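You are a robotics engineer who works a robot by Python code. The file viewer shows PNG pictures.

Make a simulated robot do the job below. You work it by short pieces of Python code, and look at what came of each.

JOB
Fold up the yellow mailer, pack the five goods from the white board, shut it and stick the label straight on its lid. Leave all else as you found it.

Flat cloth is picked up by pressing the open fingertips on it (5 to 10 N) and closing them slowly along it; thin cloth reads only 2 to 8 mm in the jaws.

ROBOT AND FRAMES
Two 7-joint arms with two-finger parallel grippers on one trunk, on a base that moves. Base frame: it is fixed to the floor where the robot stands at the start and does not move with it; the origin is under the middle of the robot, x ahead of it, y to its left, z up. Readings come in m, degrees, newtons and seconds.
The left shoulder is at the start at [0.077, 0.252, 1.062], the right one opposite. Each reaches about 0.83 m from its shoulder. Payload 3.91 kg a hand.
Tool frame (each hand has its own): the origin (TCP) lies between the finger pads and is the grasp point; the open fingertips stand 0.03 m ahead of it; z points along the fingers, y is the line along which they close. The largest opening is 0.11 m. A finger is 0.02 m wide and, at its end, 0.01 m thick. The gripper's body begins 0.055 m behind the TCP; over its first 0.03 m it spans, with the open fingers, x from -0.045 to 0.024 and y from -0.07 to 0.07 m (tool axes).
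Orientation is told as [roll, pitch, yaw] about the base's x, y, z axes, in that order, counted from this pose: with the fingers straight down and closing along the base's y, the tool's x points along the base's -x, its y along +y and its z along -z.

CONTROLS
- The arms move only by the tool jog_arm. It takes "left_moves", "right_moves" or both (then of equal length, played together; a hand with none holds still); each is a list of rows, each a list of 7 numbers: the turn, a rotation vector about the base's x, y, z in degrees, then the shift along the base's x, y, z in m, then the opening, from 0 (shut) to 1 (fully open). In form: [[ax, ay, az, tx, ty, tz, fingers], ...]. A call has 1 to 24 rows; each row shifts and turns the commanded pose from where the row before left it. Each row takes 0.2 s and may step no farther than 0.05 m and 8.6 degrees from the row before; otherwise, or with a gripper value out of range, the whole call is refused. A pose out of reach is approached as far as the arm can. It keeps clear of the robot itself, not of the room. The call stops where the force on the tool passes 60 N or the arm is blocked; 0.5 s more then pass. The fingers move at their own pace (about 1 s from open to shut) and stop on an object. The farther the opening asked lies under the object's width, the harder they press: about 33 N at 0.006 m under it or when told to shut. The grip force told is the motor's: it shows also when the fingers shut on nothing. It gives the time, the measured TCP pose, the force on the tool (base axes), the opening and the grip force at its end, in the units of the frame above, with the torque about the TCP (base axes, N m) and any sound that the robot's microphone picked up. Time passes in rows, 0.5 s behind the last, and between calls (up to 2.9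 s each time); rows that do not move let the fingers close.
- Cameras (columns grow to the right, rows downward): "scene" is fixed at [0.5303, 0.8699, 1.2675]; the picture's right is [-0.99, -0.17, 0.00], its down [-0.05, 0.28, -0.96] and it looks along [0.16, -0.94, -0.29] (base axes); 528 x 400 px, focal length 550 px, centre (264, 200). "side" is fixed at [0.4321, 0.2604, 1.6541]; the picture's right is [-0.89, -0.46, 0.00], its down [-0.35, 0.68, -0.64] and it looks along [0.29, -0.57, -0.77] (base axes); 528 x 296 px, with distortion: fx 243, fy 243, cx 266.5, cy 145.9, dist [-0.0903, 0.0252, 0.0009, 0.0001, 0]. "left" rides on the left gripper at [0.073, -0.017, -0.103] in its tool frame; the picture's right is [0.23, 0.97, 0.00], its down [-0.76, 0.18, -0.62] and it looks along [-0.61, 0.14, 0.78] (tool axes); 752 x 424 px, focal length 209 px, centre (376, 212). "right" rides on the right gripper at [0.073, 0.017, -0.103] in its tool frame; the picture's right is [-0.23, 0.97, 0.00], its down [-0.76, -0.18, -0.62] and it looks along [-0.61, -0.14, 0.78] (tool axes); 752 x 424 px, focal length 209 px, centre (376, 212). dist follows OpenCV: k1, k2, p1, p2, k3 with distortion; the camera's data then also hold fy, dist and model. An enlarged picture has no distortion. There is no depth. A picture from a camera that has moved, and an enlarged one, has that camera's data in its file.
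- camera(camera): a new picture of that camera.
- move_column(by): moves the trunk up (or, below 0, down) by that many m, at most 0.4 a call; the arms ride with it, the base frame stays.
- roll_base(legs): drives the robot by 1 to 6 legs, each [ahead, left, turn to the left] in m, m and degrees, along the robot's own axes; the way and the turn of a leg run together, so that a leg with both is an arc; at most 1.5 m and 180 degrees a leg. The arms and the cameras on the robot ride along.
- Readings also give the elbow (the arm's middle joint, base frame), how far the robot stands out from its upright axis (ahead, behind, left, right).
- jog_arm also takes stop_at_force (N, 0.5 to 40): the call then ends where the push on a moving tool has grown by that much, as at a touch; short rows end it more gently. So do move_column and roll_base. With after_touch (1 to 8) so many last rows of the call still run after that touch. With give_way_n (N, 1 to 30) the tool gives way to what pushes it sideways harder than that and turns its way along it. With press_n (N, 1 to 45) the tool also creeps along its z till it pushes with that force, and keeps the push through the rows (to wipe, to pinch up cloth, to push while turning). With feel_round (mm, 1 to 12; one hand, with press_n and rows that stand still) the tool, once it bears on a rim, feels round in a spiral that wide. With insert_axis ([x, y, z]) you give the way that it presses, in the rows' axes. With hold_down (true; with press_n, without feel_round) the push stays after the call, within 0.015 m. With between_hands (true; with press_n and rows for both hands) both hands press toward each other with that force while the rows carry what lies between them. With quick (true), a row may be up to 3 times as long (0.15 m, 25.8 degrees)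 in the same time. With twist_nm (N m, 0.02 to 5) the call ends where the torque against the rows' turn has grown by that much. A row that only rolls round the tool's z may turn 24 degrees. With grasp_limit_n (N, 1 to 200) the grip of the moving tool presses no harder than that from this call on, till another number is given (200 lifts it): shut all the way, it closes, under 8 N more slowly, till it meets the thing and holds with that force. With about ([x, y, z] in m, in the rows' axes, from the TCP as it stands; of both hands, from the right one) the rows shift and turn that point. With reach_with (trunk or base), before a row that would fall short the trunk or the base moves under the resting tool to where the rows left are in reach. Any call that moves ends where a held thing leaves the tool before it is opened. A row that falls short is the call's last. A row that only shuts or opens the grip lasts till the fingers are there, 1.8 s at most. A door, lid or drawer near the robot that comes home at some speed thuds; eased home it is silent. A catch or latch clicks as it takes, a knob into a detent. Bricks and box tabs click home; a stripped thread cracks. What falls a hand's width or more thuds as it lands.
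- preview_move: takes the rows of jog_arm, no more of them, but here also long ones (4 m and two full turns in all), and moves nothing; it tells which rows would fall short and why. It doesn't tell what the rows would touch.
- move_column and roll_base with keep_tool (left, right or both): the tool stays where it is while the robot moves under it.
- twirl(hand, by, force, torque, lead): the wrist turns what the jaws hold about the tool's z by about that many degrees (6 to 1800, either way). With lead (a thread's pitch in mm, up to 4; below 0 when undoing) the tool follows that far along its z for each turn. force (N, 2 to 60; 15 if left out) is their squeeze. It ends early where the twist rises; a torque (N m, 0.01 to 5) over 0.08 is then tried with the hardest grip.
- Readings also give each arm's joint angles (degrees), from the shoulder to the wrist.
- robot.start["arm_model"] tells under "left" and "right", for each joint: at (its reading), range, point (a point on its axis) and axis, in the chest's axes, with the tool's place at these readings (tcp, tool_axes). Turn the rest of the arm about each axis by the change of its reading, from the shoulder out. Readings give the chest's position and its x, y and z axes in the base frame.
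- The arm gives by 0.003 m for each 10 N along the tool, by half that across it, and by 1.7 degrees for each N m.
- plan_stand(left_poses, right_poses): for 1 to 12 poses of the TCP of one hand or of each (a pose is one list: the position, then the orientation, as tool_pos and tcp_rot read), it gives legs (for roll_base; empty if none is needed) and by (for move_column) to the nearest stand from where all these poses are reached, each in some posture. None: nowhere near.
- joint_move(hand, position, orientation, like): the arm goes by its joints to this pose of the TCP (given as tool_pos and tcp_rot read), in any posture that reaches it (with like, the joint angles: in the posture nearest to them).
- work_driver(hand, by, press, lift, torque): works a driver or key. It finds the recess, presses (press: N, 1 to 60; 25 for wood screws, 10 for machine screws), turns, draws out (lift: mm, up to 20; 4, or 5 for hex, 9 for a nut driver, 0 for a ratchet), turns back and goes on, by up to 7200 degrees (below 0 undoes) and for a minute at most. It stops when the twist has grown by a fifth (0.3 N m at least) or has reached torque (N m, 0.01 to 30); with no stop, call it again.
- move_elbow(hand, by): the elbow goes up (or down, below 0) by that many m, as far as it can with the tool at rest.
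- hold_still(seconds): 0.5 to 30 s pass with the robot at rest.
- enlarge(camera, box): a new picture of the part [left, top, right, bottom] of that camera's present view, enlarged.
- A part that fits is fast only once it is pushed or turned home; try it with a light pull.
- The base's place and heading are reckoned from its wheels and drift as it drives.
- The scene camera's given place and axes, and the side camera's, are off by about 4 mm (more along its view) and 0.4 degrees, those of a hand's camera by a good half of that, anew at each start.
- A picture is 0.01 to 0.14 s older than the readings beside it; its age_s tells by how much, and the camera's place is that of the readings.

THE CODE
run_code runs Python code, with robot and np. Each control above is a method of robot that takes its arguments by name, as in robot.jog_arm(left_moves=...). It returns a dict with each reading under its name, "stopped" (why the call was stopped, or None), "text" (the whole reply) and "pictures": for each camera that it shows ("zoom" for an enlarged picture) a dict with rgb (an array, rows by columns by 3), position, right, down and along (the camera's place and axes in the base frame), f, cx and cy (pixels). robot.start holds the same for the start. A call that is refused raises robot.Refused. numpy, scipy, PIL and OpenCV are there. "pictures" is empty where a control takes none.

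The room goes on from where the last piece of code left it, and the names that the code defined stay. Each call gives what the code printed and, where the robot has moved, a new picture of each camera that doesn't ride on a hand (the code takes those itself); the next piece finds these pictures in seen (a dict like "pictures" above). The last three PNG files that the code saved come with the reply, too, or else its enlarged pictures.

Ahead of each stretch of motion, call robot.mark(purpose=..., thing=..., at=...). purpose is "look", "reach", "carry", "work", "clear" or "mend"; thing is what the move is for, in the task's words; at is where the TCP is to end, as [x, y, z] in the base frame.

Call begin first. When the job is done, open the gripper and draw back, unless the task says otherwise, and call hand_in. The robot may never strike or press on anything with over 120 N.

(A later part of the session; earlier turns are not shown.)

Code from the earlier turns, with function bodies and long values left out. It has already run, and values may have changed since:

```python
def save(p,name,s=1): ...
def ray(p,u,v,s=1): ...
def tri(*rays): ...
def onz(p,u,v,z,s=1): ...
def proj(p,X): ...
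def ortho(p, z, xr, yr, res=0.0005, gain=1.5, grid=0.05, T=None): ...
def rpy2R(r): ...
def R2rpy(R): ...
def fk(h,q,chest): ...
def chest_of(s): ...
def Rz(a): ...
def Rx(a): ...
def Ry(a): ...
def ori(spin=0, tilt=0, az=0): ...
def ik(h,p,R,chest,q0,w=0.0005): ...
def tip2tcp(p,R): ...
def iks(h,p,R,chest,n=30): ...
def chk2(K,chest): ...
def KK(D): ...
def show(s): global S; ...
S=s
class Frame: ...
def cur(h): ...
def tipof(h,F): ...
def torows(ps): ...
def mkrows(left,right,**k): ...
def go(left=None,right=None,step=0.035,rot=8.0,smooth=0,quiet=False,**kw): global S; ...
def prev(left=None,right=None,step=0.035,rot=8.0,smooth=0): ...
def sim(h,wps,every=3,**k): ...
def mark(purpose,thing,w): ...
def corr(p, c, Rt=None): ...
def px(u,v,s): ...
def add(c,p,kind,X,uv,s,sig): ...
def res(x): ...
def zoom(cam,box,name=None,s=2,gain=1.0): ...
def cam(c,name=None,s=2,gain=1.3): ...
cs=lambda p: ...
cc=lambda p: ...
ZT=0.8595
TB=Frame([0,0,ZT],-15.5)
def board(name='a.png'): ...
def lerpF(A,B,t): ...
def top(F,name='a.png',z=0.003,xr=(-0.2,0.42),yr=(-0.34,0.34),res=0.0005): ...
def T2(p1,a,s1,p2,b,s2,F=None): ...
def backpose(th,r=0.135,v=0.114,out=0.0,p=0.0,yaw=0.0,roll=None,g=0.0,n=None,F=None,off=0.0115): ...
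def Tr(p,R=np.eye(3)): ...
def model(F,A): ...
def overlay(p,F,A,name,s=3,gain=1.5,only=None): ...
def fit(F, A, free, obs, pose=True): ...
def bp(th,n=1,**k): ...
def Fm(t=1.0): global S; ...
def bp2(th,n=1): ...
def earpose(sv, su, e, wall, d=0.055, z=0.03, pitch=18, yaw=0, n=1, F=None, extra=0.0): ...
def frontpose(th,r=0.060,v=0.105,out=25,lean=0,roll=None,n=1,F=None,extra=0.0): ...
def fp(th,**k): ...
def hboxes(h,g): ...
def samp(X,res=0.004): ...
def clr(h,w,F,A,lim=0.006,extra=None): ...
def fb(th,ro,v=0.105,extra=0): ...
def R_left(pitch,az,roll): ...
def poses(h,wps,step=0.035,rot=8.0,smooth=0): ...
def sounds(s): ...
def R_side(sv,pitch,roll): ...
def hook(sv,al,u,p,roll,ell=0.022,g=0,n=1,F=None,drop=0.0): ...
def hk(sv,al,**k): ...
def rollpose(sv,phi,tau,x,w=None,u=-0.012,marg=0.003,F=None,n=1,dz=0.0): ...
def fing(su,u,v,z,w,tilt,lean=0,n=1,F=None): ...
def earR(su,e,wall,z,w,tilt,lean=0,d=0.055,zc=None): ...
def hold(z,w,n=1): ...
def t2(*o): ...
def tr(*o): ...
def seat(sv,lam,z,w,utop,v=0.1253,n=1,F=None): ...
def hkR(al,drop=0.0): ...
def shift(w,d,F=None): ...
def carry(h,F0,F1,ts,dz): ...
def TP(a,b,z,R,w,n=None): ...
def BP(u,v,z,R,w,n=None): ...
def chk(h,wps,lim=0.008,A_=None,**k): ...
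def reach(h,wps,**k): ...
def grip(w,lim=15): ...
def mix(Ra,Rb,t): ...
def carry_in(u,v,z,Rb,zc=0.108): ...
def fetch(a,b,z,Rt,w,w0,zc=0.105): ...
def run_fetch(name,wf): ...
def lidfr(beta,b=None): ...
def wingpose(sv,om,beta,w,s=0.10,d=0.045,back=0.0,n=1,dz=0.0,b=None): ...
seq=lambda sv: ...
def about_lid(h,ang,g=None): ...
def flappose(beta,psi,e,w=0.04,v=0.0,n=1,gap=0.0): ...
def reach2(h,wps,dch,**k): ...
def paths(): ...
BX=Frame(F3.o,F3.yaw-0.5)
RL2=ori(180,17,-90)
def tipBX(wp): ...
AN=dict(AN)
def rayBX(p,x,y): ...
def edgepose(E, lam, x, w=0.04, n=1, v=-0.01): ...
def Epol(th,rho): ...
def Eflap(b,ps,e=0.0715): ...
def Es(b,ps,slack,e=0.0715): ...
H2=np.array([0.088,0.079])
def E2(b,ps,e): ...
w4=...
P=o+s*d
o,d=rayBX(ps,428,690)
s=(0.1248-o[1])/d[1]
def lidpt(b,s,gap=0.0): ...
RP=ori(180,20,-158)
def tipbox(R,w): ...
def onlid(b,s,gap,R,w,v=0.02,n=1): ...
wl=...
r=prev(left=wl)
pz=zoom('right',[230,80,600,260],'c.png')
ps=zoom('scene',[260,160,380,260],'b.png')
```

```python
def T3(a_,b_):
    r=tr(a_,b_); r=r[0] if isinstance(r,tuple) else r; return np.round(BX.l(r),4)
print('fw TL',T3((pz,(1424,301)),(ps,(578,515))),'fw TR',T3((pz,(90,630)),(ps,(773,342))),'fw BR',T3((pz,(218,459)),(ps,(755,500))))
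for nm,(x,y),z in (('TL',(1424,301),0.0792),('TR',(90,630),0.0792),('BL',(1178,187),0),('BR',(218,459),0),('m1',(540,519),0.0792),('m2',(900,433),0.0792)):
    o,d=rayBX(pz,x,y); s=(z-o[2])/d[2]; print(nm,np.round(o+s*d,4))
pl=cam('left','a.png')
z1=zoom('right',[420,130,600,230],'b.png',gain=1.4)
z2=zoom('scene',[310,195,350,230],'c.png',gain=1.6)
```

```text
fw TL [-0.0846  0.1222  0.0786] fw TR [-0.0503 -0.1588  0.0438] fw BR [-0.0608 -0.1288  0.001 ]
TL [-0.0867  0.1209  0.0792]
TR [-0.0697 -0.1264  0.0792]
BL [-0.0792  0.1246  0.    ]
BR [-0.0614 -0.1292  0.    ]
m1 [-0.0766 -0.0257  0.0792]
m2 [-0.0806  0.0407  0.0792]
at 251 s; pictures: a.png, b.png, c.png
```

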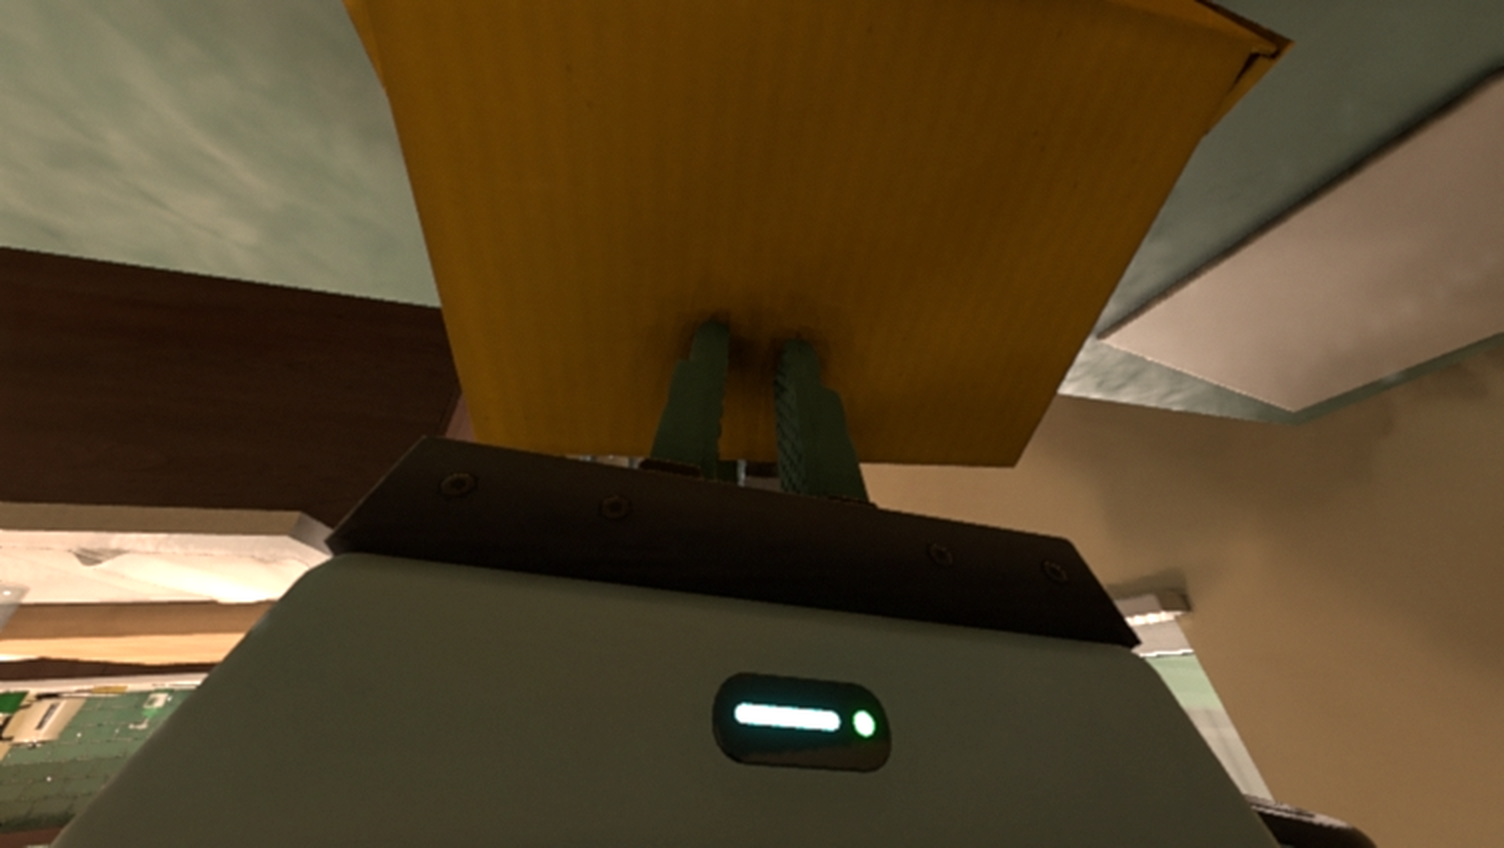

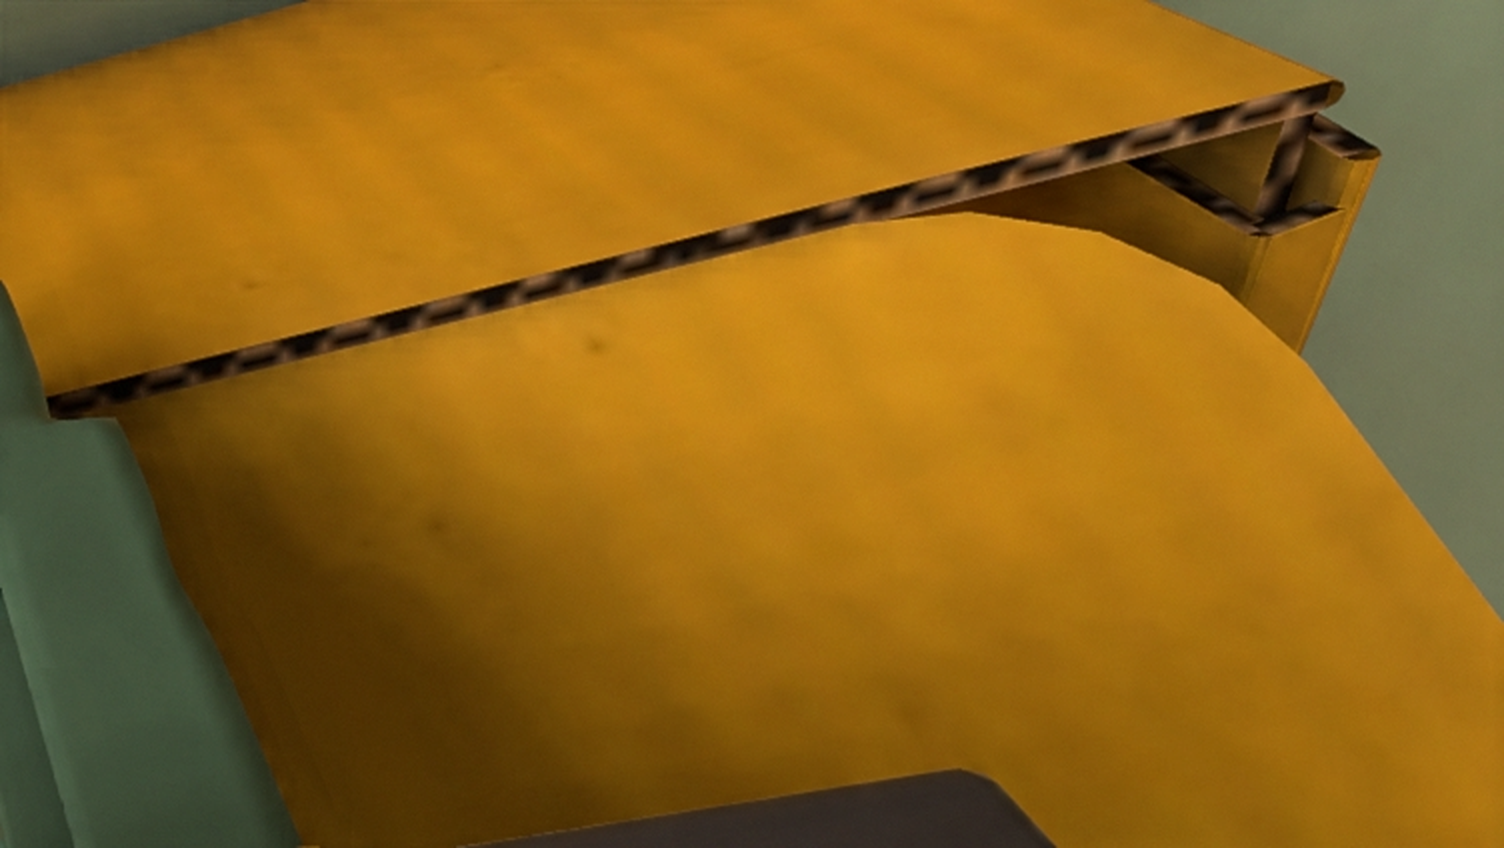

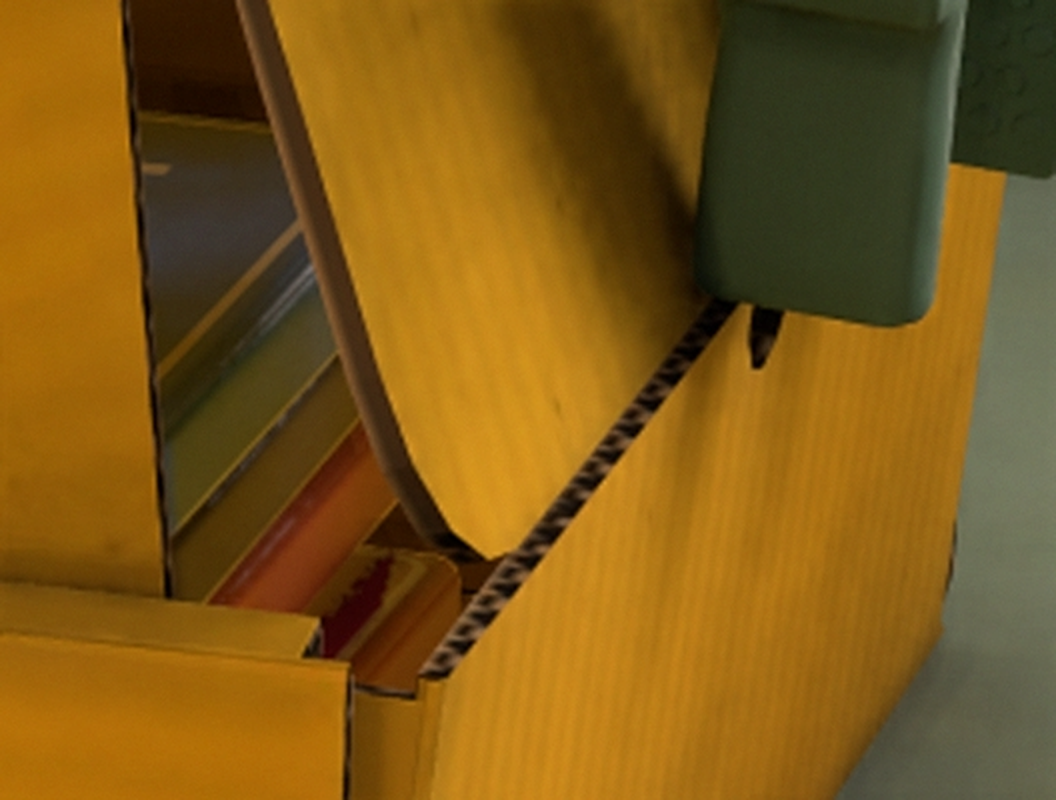

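```python
print('flap corner',T3((z1,(970,212)),(z2,(485,558))),'wall corner',T3((z1,(1335,90)),(z2,(430,675))))
COMP={}
def rel(h,d,w,n=1,Rrel=None):
    c=cur(h); p,R=np.array(c[0]),c[1]
    dw=BX.w(np.array(d))-BX.w(np.zeros(3))
    return (p+dw,R,w/0.11,n)
print(cur('left')[0],cur('right')[0])
wl=[rel('left',(0.0045,0,0.0085),0.02,3)]
wr=[rel('right',(0.004,0,0.0005),0.04,3)]
mark('mend','tuck flap of the yellow mailer',wr[-1])
go(left=wl,right=wr)
print(tipof('right',BX),tipof('left',BX))
pz=zoom('right',[230,80,600,260],'c.png')
ps=zoom('scene',[260,160,380,260],'b.png')
```

```text
flap corner [-0.0803  0.0964  0.0796] wall corner [-0.0839  0.1225  0.0781]
[ 0.6346 -0.2155  1.0172] [ 0.5399 -0.2268  0.9699]
t 252.9 stopped: None
l pos [0.633, -0.2161, 1.0108] rot [7.7, -18.4, 164.5] F [-0.2, 0.1, 0.8] M [0.05, 0.01, 0.0] w 0.0196 g 0.1 q [ 127.    5. -108.   60.  -51.   88.   50.] el [0.55 0.06 1.22]
r pos [0.546, -0.2288, 0.9692] rot [-0.4, -3.9, -14.1] F [-2.0, 0.6, 0.3] M [0.01, 0.05, 0.06] w 0.04 g 0.1 q [ 124.   18. -101.  102.   93.  -80.   83.] el [ 0.39 -0.5   1.21]
[-0.077  -0.01    0.0798] [-0.0074  0.0202  0.1231]
at 253 s; pictures: scene, side, c.png, b.png
```

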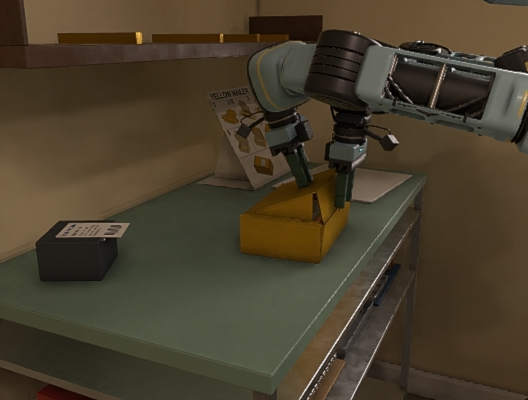

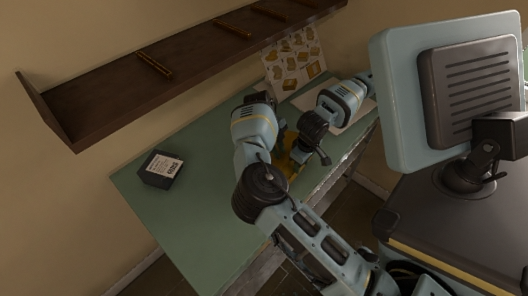

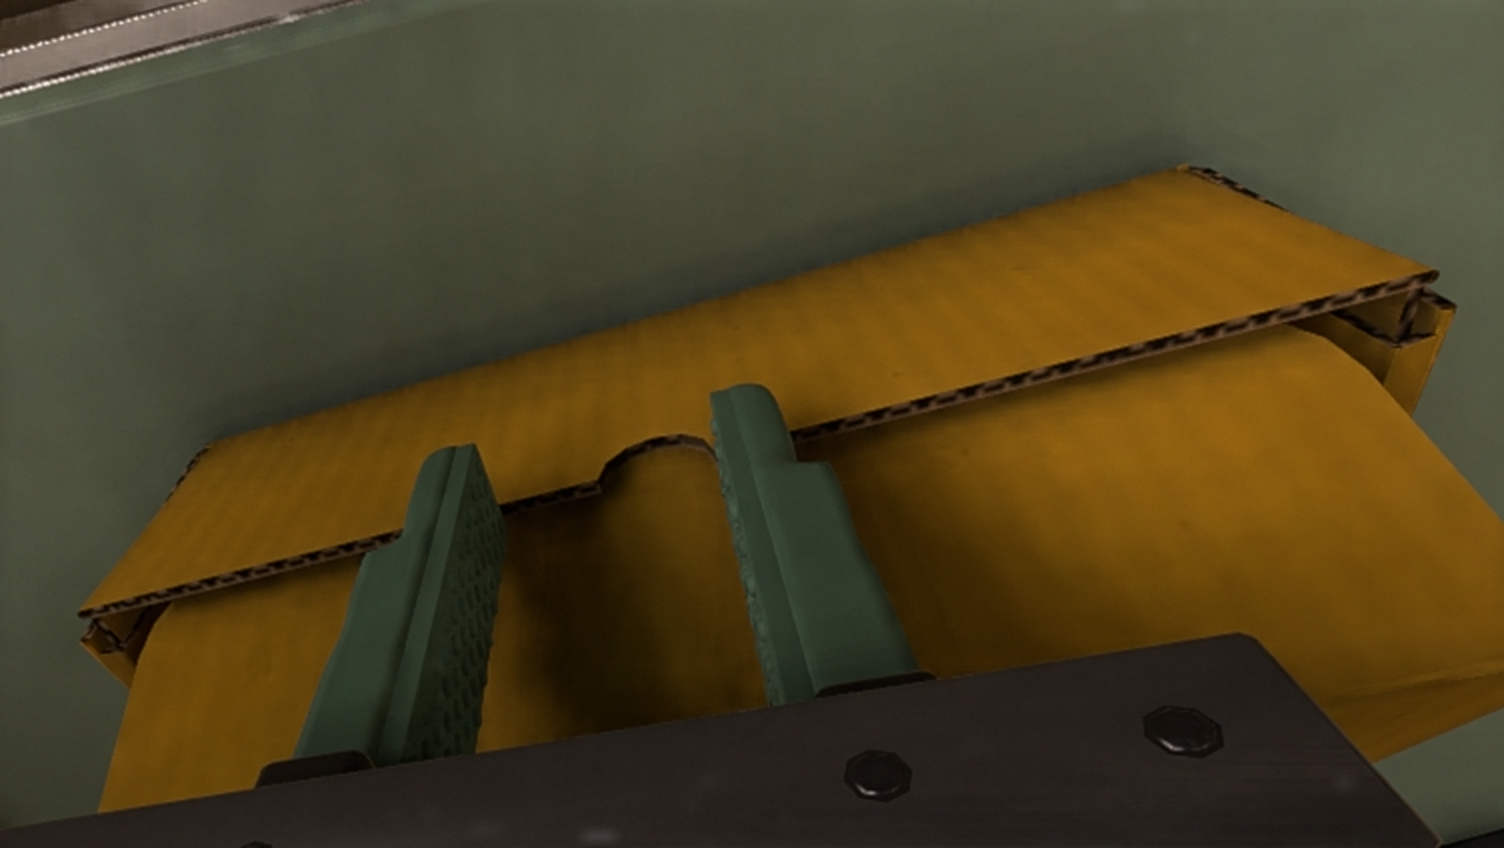

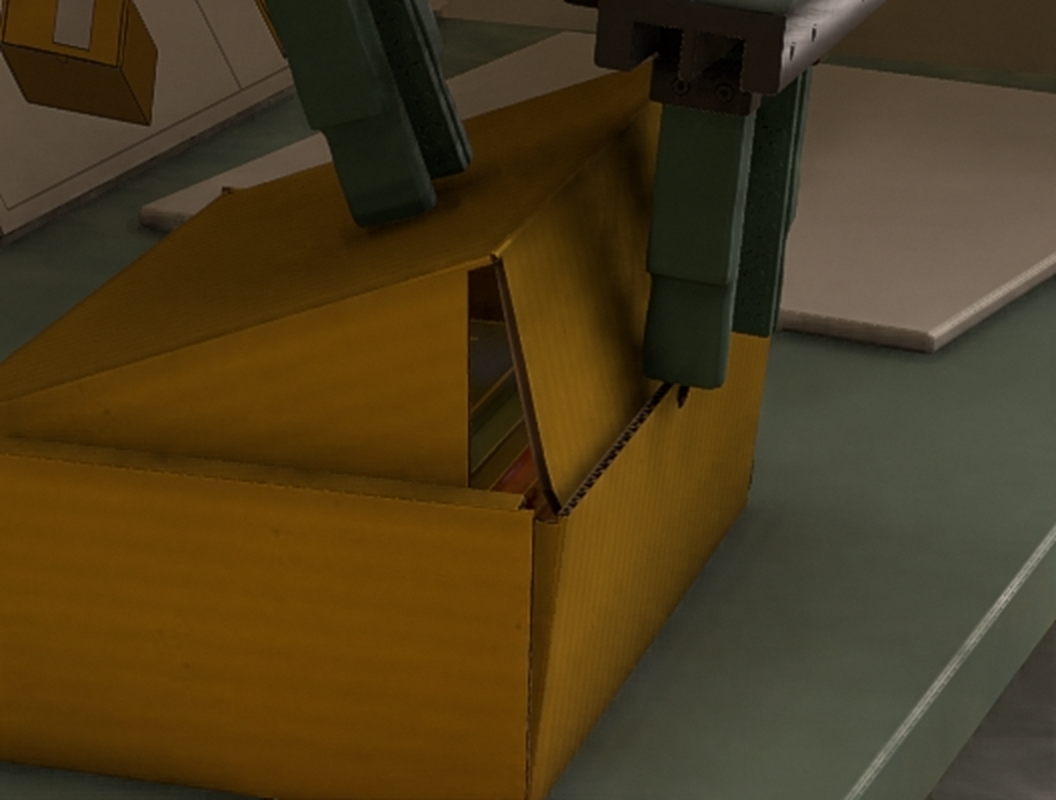

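```python
Q={}
for nm,(x,y),z in (('TL',(1438,275),0.0792),('TR',(80,613),0.0792),('BL',(1183,165),0),('BR',(210,443),0)):
    o,d=rayBX(pz,x,y); s=(z-o[2])/d[2]; Q[nm]=o+s*d; print(nm,np.round(Q[nm],4))
dy=np.degrees(np.arctan2(Q['TR'][0]-Q['TL'][0],Q['TL'][1]-Q['TR'][1])); mid=(Q['TL']+Q['TR'])/2
print('dyaw',dy,'mid',mid, [a for a in dir(BX) if not a.startswith('_')], BX.o, BX.yaw)
BXold=BX
c=mid+0.086*np.array([np.cos(np.radians(dy)),np.sin(np.radians(dy)),0]); c[2]=0
BXn=Frame(BX.w(c),BX.yaw+dy)
print(BXn.o,BXn.yaw,tipof('left',BXn),tipof('right',BXn))
A2=dict(AN); A2['lid']=68+90-85.2; A2['flap']=92
overlay(pz,BXn,A2,'a.png',s=2); overlay(ps,BXn,A2,'b.png',s=2)
```

```text
TL [-0.0815  0.1248  0.0792]
TR [-0.0654 -0.1263  0.0792]
BL [-0.0747  0.1274  0.    ]
BR [-0.0578 -0.1288  0.    ]
dyaw 3.6622778643976948 mid [-0.0734 -0.0008  0.0792] ['M', 'T', 'l', 'o', 'pose', 'w', 'yaw'] [ 0.625  -0.2389  0.8595] -14.374890207191378
[ 0.6382 -0.2374  0.8595] -10.712612342793683 [-0.0187  0.0167  0.1231] [-0.0901 -0.009   0.0798]
at 253 s; pictures: a.png, b.png
```

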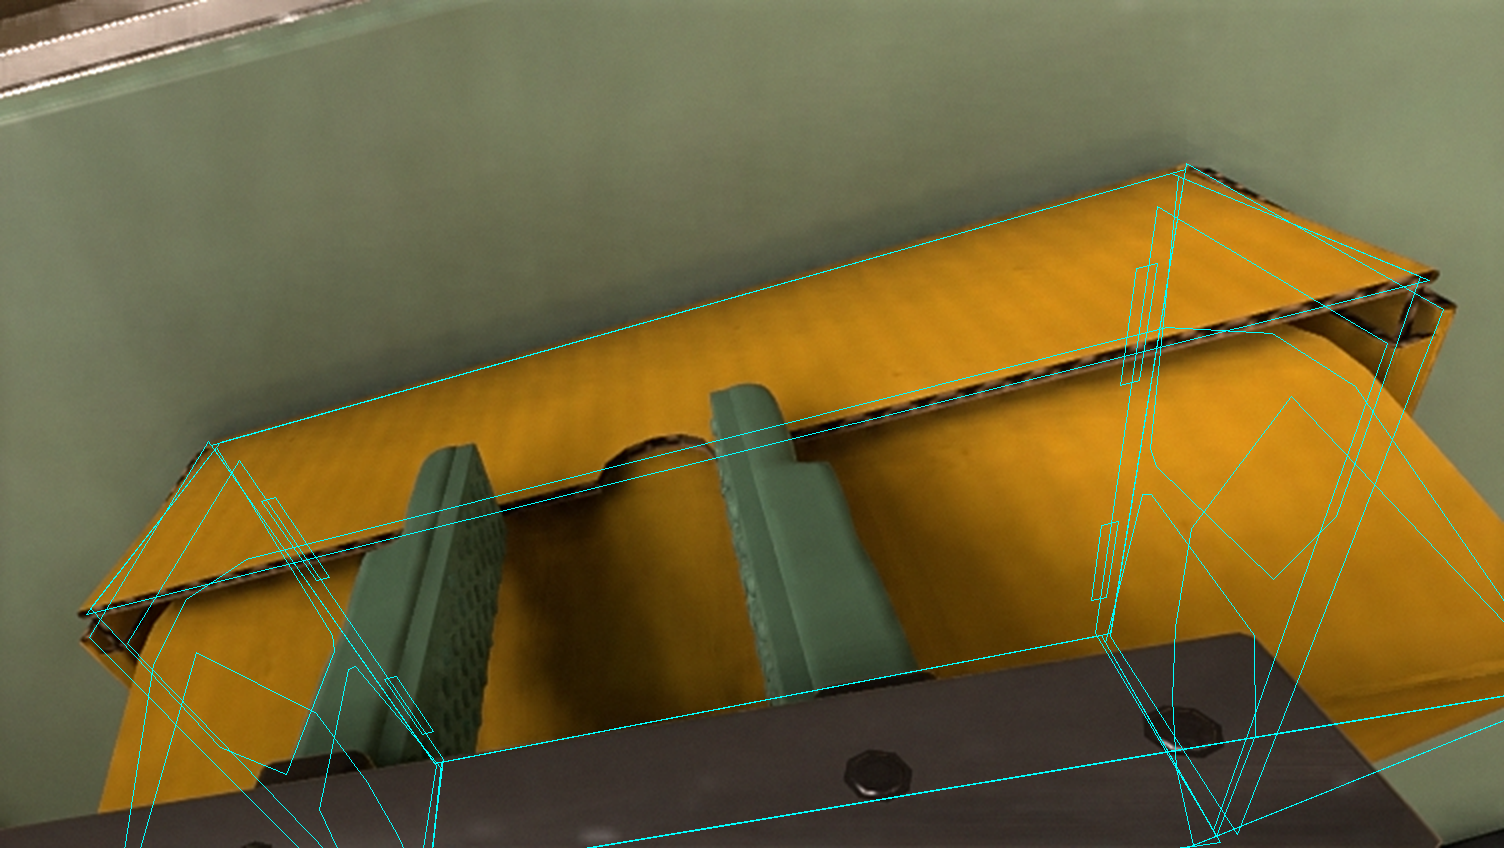

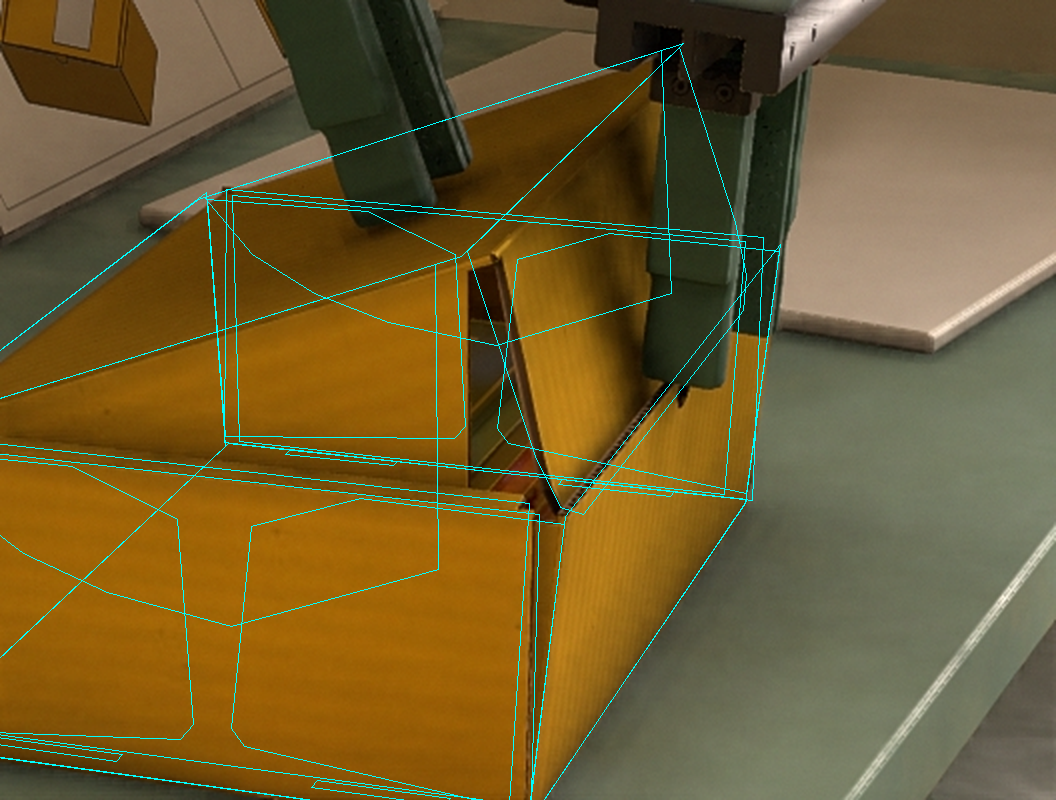

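```python
BX=BXn
def keepR(h,u,v,z,w,n=1):
    R=cur(h)[1]; p=BX.w(np.array([u,v,z]))-R[:,2]*0.03
    return (p,R,w/0.11,n)
wl=[keepR('left',-0.0225,0.0167,0.1135,0.02),keepR('left',-0.0252,0.0167,0.1045,0.02),keepR('left',-0.027,0.0167,0.0955,0.02),keepR('left',-0.028,0.0167,0.0875,0.02),keepR('left',-0.028,0.0167,0.0795,0.02)]
wr=[keepR('right',-0.0925,-0.009,0.0835,0.04),keepR('right',-0.099,-0.010,0.089,0.04),keepR('right',-0.106,-0.012,0.094,0.04),keepR('right',-0.111,-0.015,0.099,0.04),keepR('right',-0.115,-0.019,0.105,0.04)]
r=prev(left=wl,right=wr)
mark('work','lid of the yellow mailer',wl[-1])
go(left=wl,right=wr,stop_at_force=11)
print(tipof('right',BX),tipof('left',BX))
pz=cam('right','c.png')
ps=zoom('scene',[230,170,370,280],'b.png')
```

```text
rows 5 every row is in reach
t 255.2 stopped: None
l pos [0.6255, -0.2146, 0.9711] rot [7.8, -18.2, 164.3] F [2.0, -1.3, 9.6] M [0.07, -0.08, 0.03] w 0.0193 g 0.0 q [ 124.    6. -110.   64.  -54.   83.   52.] el [0.56 0.06 1.2 ]
r pos [0.5201, -0.2345, 0.9947] rot [-0.2, -4.0, -14.1] F [0.1, 0.1, 0.4] M [0.0, -0.01, 0.01] w 0.04 g 0.1 q [ 127.   20. -100.  109.   96.  -81.   86.] el [ 0.38 -0.51  1.23]
[-0.1145 -0.0193  0.1053] [-0.0263  0.0168  0.0834]
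at 255 s; pictures: scene, side, c.png, b.png
```

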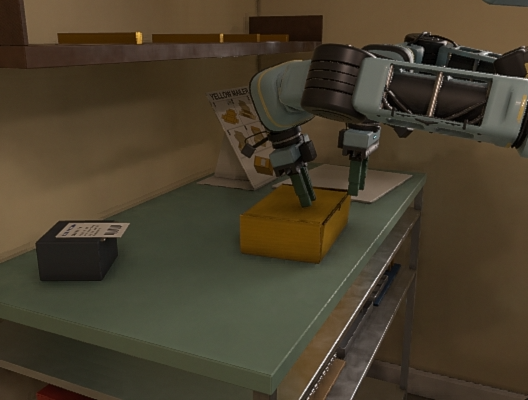

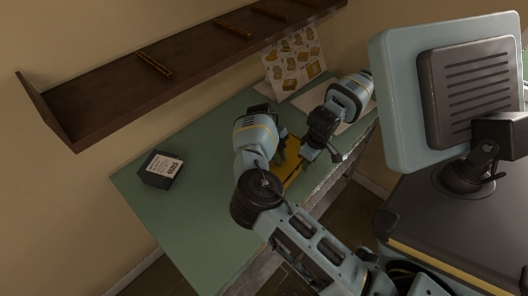

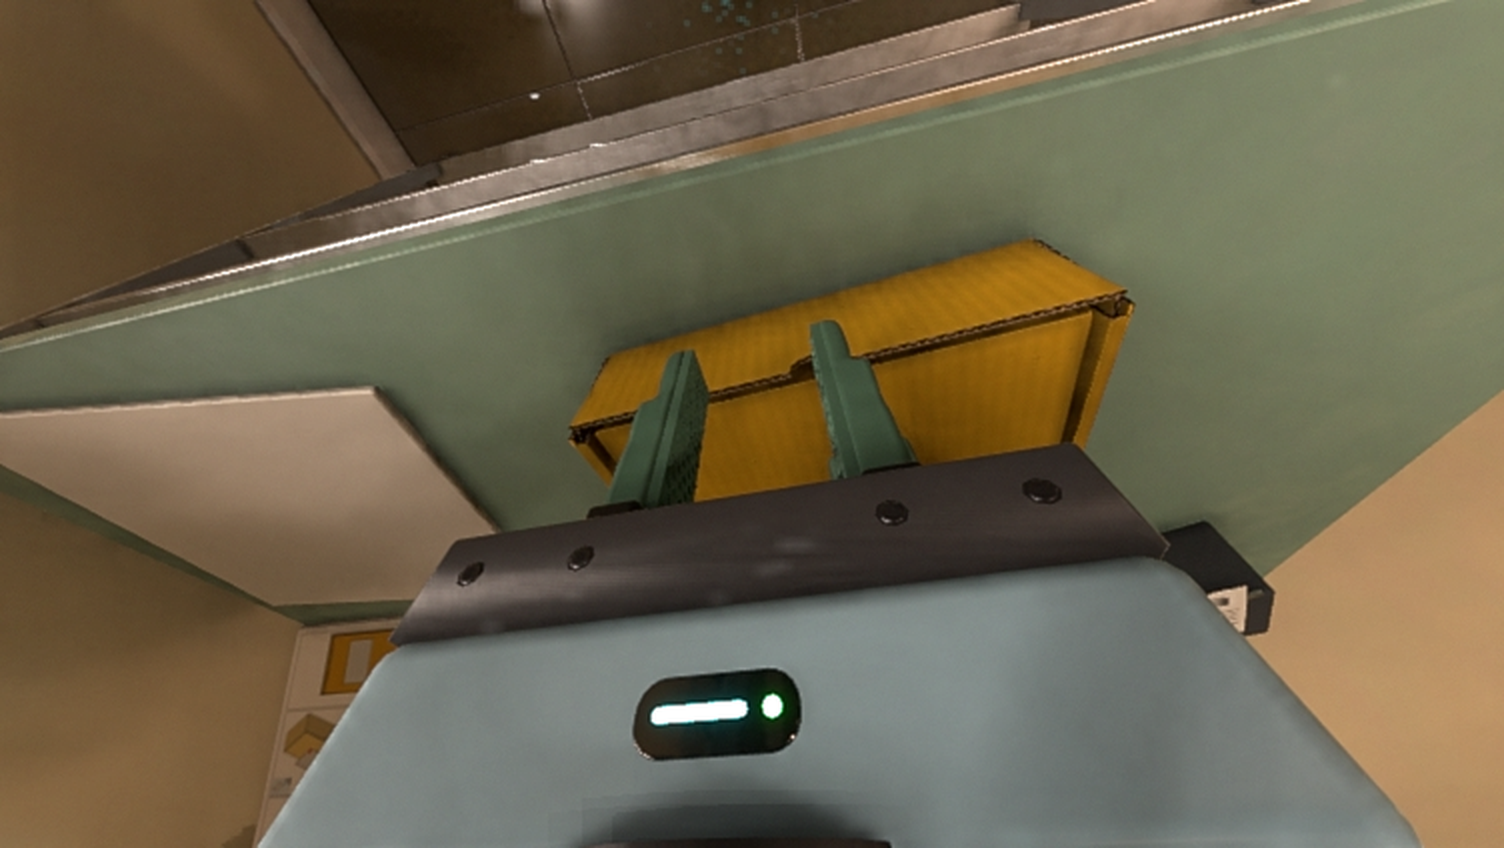

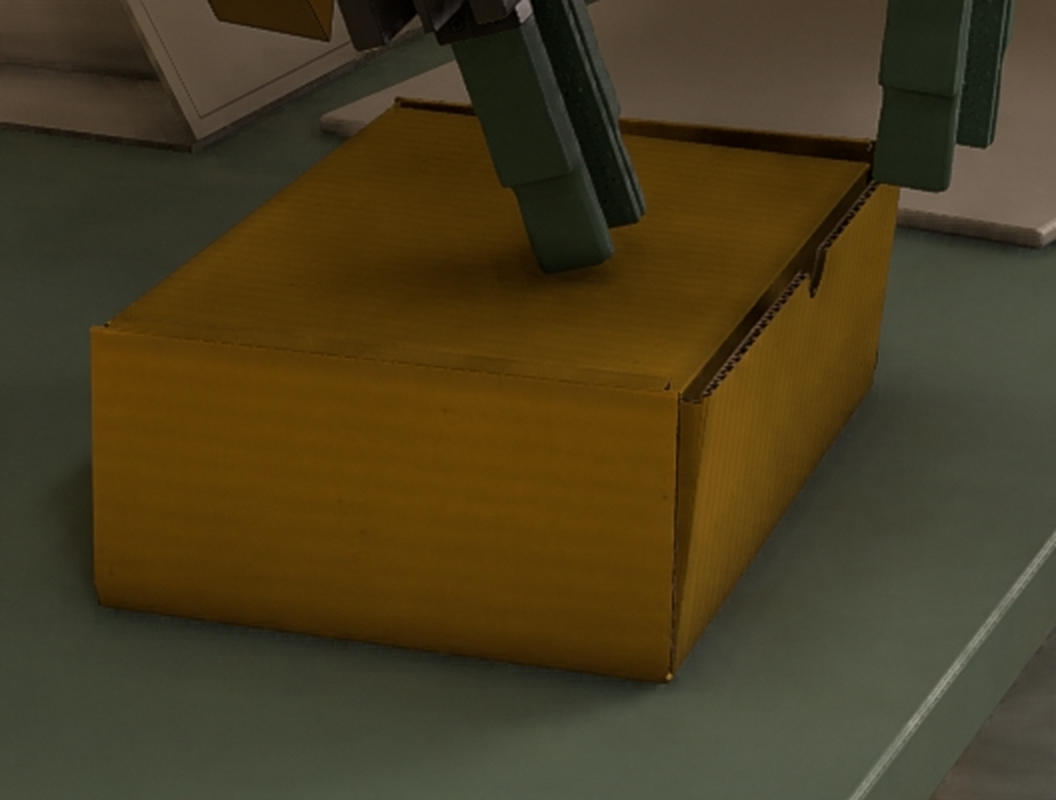

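```python
q1=zoom('scene',[30,205,140,290],'a.png',gain=1.4)
q2=zoom('side',[130,140,200,196],'b.png',gain=1.4)
q3=zoom('side',[255,15,335,95],'c.png',gain=1.4)
```

```text
at 255 s; pictures: a.png, b.png, c.png
```

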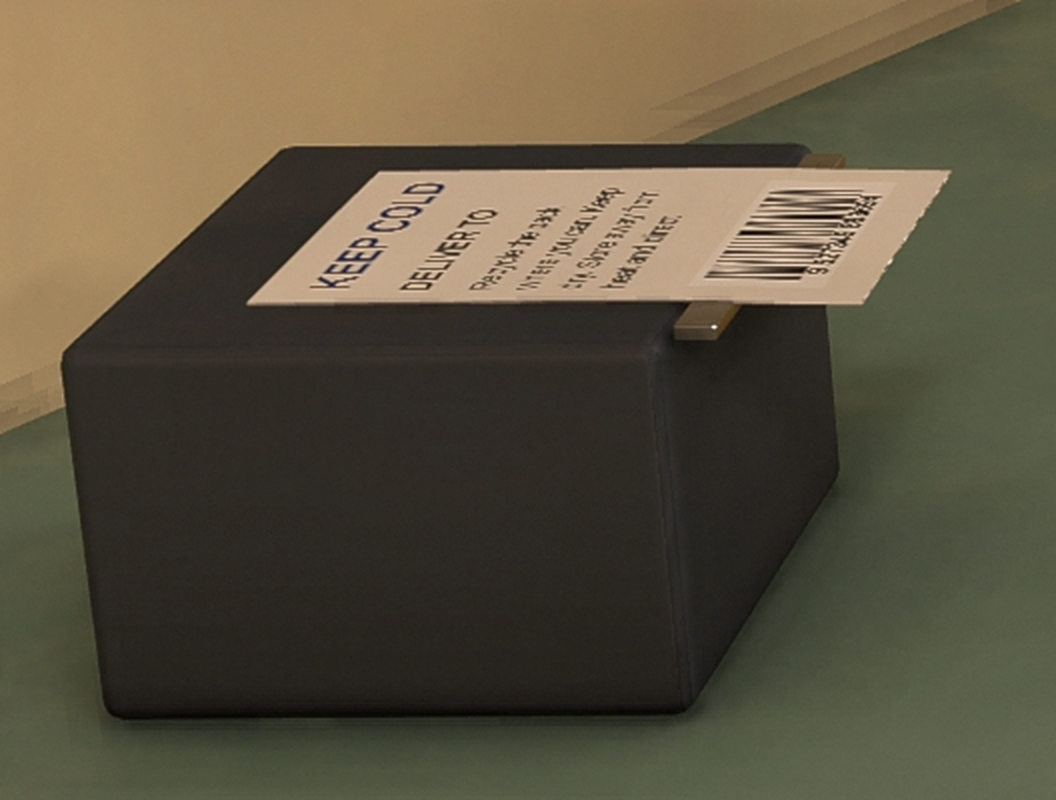

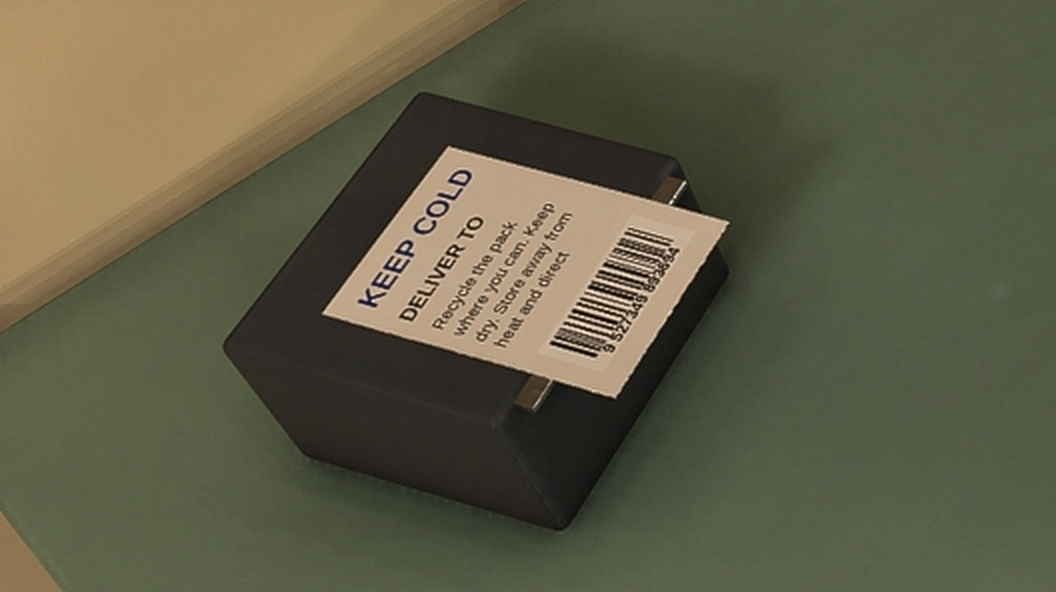

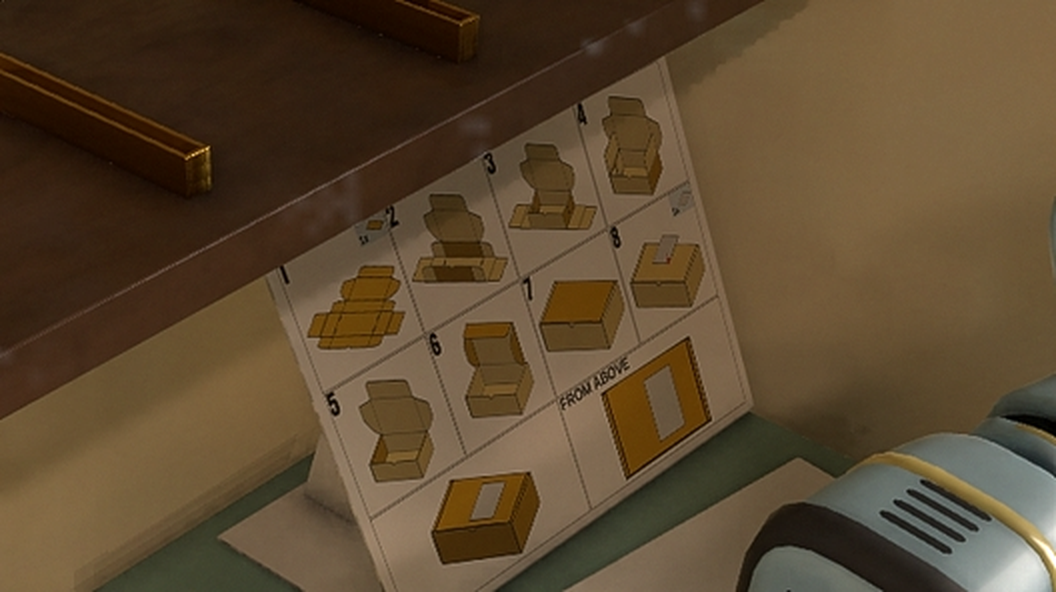

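```python
def T3w(a_,b_):
    r=tr(a_,b_); return (r[0] if isinstance(r,tuple) else r)
LC={}
for nm,a_,b_ in (('FL',(863,303),(615,397)),('FR',(950,171),(729,222)),('BR',(381,171),(448,146)),('BL',(247,303),(322,314)),('barL',(720,325),(531,409)),('barR',(845,154),(686,182)),('dFLb',(690,712),(566,530)),('dBLb',(108,715),(303,456))):
    LC[nm]=T3w((q1,a_),(q2,b_)); print(nm,np.round(TB.l(LC[nm]),4))
d1=LC['BL']-LC['FL']; d2=LC['BR']-LC['FR']; d3=LC['FL']-LC['FR']; d4=LC['BL']-LC['BR']
print([round(np.linalg.norm(d),4) for d in (d1,d2,d3,d4)],[round(np.degrees(np.arctan2(d[1],d[0])),2) for d in (d1,d2,d3,d4)],TB.yaw)
fm=(LC['FL']+LC['FR'])/2
yawL=np.degrees(np.arctan2((d1+d2)[1],(d1+d2)[0]))
LB=Frame(np.array([fm[0],fm[1],ZT]),yawL)
for k in LC: print(k,np.round(LB.l(LC[k]),4))
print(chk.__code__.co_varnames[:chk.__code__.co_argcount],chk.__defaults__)
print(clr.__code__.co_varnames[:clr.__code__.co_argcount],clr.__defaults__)
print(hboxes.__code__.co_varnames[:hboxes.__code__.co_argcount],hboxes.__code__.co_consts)
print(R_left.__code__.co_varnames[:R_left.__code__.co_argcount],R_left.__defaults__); print(R_left(0,0,0)); print(R_left(15,0,0))
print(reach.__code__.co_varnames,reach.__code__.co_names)
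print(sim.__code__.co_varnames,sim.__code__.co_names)
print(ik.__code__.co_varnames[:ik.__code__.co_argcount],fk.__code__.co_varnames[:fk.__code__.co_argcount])
```

```text
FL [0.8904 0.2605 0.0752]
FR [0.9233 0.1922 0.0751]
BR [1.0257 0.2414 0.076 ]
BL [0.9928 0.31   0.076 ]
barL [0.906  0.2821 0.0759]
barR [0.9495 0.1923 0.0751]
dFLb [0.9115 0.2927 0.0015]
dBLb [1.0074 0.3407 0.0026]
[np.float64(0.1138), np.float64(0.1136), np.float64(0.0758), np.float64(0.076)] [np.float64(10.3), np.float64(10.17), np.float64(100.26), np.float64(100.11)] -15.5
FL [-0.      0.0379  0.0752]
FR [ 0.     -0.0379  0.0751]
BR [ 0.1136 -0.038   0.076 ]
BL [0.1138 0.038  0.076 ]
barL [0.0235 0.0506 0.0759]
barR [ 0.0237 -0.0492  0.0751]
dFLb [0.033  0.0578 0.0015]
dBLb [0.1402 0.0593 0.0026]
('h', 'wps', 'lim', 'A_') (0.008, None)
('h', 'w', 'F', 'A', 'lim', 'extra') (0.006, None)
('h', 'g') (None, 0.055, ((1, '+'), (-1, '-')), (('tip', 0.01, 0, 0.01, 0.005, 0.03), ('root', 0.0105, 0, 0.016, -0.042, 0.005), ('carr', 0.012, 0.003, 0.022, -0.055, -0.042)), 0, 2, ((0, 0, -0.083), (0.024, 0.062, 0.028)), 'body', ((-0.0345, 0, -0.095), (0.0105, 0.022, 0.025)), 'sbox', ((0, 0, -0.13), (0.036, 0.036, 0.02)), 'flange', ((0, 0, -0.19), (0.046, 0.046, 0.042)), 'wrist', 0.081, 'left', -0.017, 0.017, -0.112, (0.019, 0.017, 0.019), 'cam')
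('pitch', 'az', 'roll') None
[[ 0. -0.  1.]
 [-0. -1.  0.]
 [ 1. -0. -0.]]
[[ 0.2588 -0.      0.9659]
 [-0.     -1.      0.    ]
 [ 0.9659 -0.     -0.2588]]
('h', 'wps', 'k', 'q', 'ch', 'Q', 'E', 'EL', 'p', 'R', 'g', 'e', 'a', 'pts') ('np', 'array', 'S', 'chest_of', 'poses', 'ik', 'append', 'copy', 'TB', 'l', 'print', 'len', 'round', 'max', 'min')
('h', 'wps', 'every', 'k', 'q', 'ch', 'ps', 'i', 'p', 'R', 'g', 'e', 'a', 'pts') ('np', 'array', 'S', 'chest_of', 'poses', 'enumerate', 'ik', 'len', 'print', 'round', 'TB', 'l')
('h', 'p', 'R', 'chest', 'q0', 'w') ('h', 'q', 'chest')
at 255 s; pictures: none, as the robot has not moved
```

```python
def Rlab(pitch,skew,side):
    # in a frame whose x is the label's long axis; side=+1 camera left, -1 camera right
    x=np.array([0,side,0.]); z=np.array([1.,0,0]); y=np.cross(z,x)
    return Ry(pitch)@Rz(skew)@np.c_[x,y,z]
def FP(F,u,v,z,R,w,n=None):
    Rw=F.M@R; return (F.w(np.array([u,v,z]))-Rw[:,2]*0.03,Rw,w/0.11,n)
print(np.round(Rlab(10,-18,-1),3)); print(np.round(BX.M,3))
import dis
ch=chest_of(S) if True else None
print([k for k in S.keys()])
q0=np.array(S['left']['joints']) if 'left' in S and isinstance(S['left'],dict) and 'joints' in S['left'] else None
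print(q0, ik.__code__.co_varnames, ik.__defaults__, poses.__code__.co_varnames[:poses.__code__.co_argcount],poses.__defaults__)
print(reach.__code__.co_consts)
```

```text
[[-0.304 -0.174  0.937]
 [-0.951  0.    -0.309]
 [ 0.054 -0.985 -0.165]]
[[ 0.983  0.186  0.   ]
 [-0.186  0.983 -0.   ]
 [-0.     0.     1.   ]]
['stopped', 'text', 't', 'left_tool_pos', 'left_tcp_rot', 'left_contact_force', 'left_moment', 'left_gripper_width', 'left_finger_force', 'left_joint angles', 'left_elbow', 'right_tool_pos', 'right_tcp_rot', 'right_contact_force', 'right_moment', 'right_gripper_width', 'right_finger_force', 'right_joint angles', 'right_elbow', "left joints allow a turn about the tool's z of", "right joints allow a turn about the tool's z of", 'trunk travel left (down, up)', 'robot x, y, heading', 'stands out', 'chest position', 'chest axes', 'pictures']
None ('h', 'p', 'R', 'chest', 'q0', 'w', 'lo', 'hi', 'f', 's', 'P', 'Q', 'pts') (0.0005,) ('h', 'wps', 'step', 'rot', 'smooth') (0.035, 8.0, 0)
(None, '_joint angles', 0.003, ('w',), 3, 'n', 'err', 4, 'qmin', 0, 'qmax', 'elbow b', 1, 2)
at 255 s; pictures: none, as the robot has not moved
```

```python
def obst():
    return {'box':(BX,np.array([-0.003,0,0.041]),np.array([0.085,0.129,0.041])),
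            'disp':(LB,np.array([0.0865,0,0.0372]),np.array([0.056,0.060,0.0372])),
            'bar':(LB,np.array([0.0275,0,0.073]),np.array([0.004,0.051,0.0015])),
            'shelf':(TB,np.array([1.05,0,0.42]),np.array([0.163,0.8,0.05])),
            'table':(TB,np.array([0.9,-0.1,-0.03]),np.array([0.3745,0.7,0.03]))}
def sdf(P,ob):
    F,c,hh=ob; Q=(P-F.o)@F.M-c; d=np.abs(Q)-hh
    return np.linalg.norm(np.maximum(d,0),axis=1)+np.minimum(d.max(1),0)
hb=hboxes('left',0.2); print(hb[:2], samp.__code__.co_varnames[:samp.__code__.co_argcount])
def handpts(h,p,R,g):
    out={}
    for b in hboxes(h,g):
        nm=[x for x in b if isinstance(x,str)][0]; c,hh=[np.array(x) for x in b if not isinstance(x,str)][:2]
        G=np.array([[i,j,k] for i in (-1,0,1) for j in (-1,-.5,0,.5,1) for k in (-1,0,1)])
        out[nm]=p+(c+G*hh)@R.T
    return out
def check(h,wps,smooth=1,q0=None,show=True,skip=()):
    q=np.array(S[h+'_joint angles']) if q0 is None else q0; ch=chest_of(S); best={}; Qs=[]; Es=[]
    for i,(p,R,g) in enumerate([x[:3] for x in poses(h,wps,smooth=smooth)]):
        q,e,a,pts=ik(h,p,R,ch,q,w=0.003); Qs.append(q.copy()); Es.append(e)
        parts={k:(v,0) for k,v in handpts(h,np.array(p),R,g).items()}
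        pts=np.array(pts); parts['fore']=(np.linspace(pts[3],pts[5],8),0.062)
        for on,ob in obst().items():
            for pn,(P,r) in parts.items():
                d=sdf(P,ob).min()-r
                if d<best.get((on,pn),(9,))[0]: best[(on,pn)]=(d,i)
    Qs=np.array(Qs)
    if show:
        print(' n',len(Qs),'err',round(max(Es),4),'qmin',np.round(Qs.min(0)),'qmax',np.round(Qs.max(0)),'qend',np.round(Qs[-1]),'elbow',np.round(TB.l(pts[3]),2))
        print('  ',[(k,round(v[0],4),v[1]) for k,v in sorted(best.items(),key=lambda kv:kv[1][0]) if v[0]<0.03 and k not in skip][:9])
    return Qs[-1]
Rnow=BX.M.T@cur('left')[1]
for side in (-1,1):
  for pitch,skew in ((10,-18),(10,0),(14,0)):
    Rg=Rlab(pitch,skew,side); Rgw=LB.M@Rg; Rnw=cur('left')[1]
    path=[keepR('left',-0.026,0.025,0.12,0.02,None)]
    for t_,pos in ((0.3,(0.69,0.06,0.17)),(0.65,(0.76,0.15,0.16))):
        R=mix(Rnw,Rgw,t_); path.append((TB.w(np.array(pos))-R[:,2]*0.03,R,0.2,None))
    path+= [FP(LB,-0.04,0.01,0.085,Rg,0.022),FP(LB,0.018,0,0.075,Rg,0.022)]
    n1=len(path)
    print('side',side,'pitch',pitch,'skew',skew); check('left',path)
    path+=[FP(LB,0.0,0,0.12,Rg,0.0),FP(BX,0.0,0.1,0.14,Rg,0.0),FP(BX,-0.04,0,0.096,Rg,0.0)]
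    check('left',path)
```

```text
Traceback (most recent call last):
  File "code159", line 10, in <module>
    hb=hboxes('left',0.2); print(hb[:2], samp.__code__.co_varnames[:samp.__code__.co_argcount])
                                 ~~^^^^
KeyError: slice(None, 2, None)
at 255 s; pictures: none, as the robot has not moved
```

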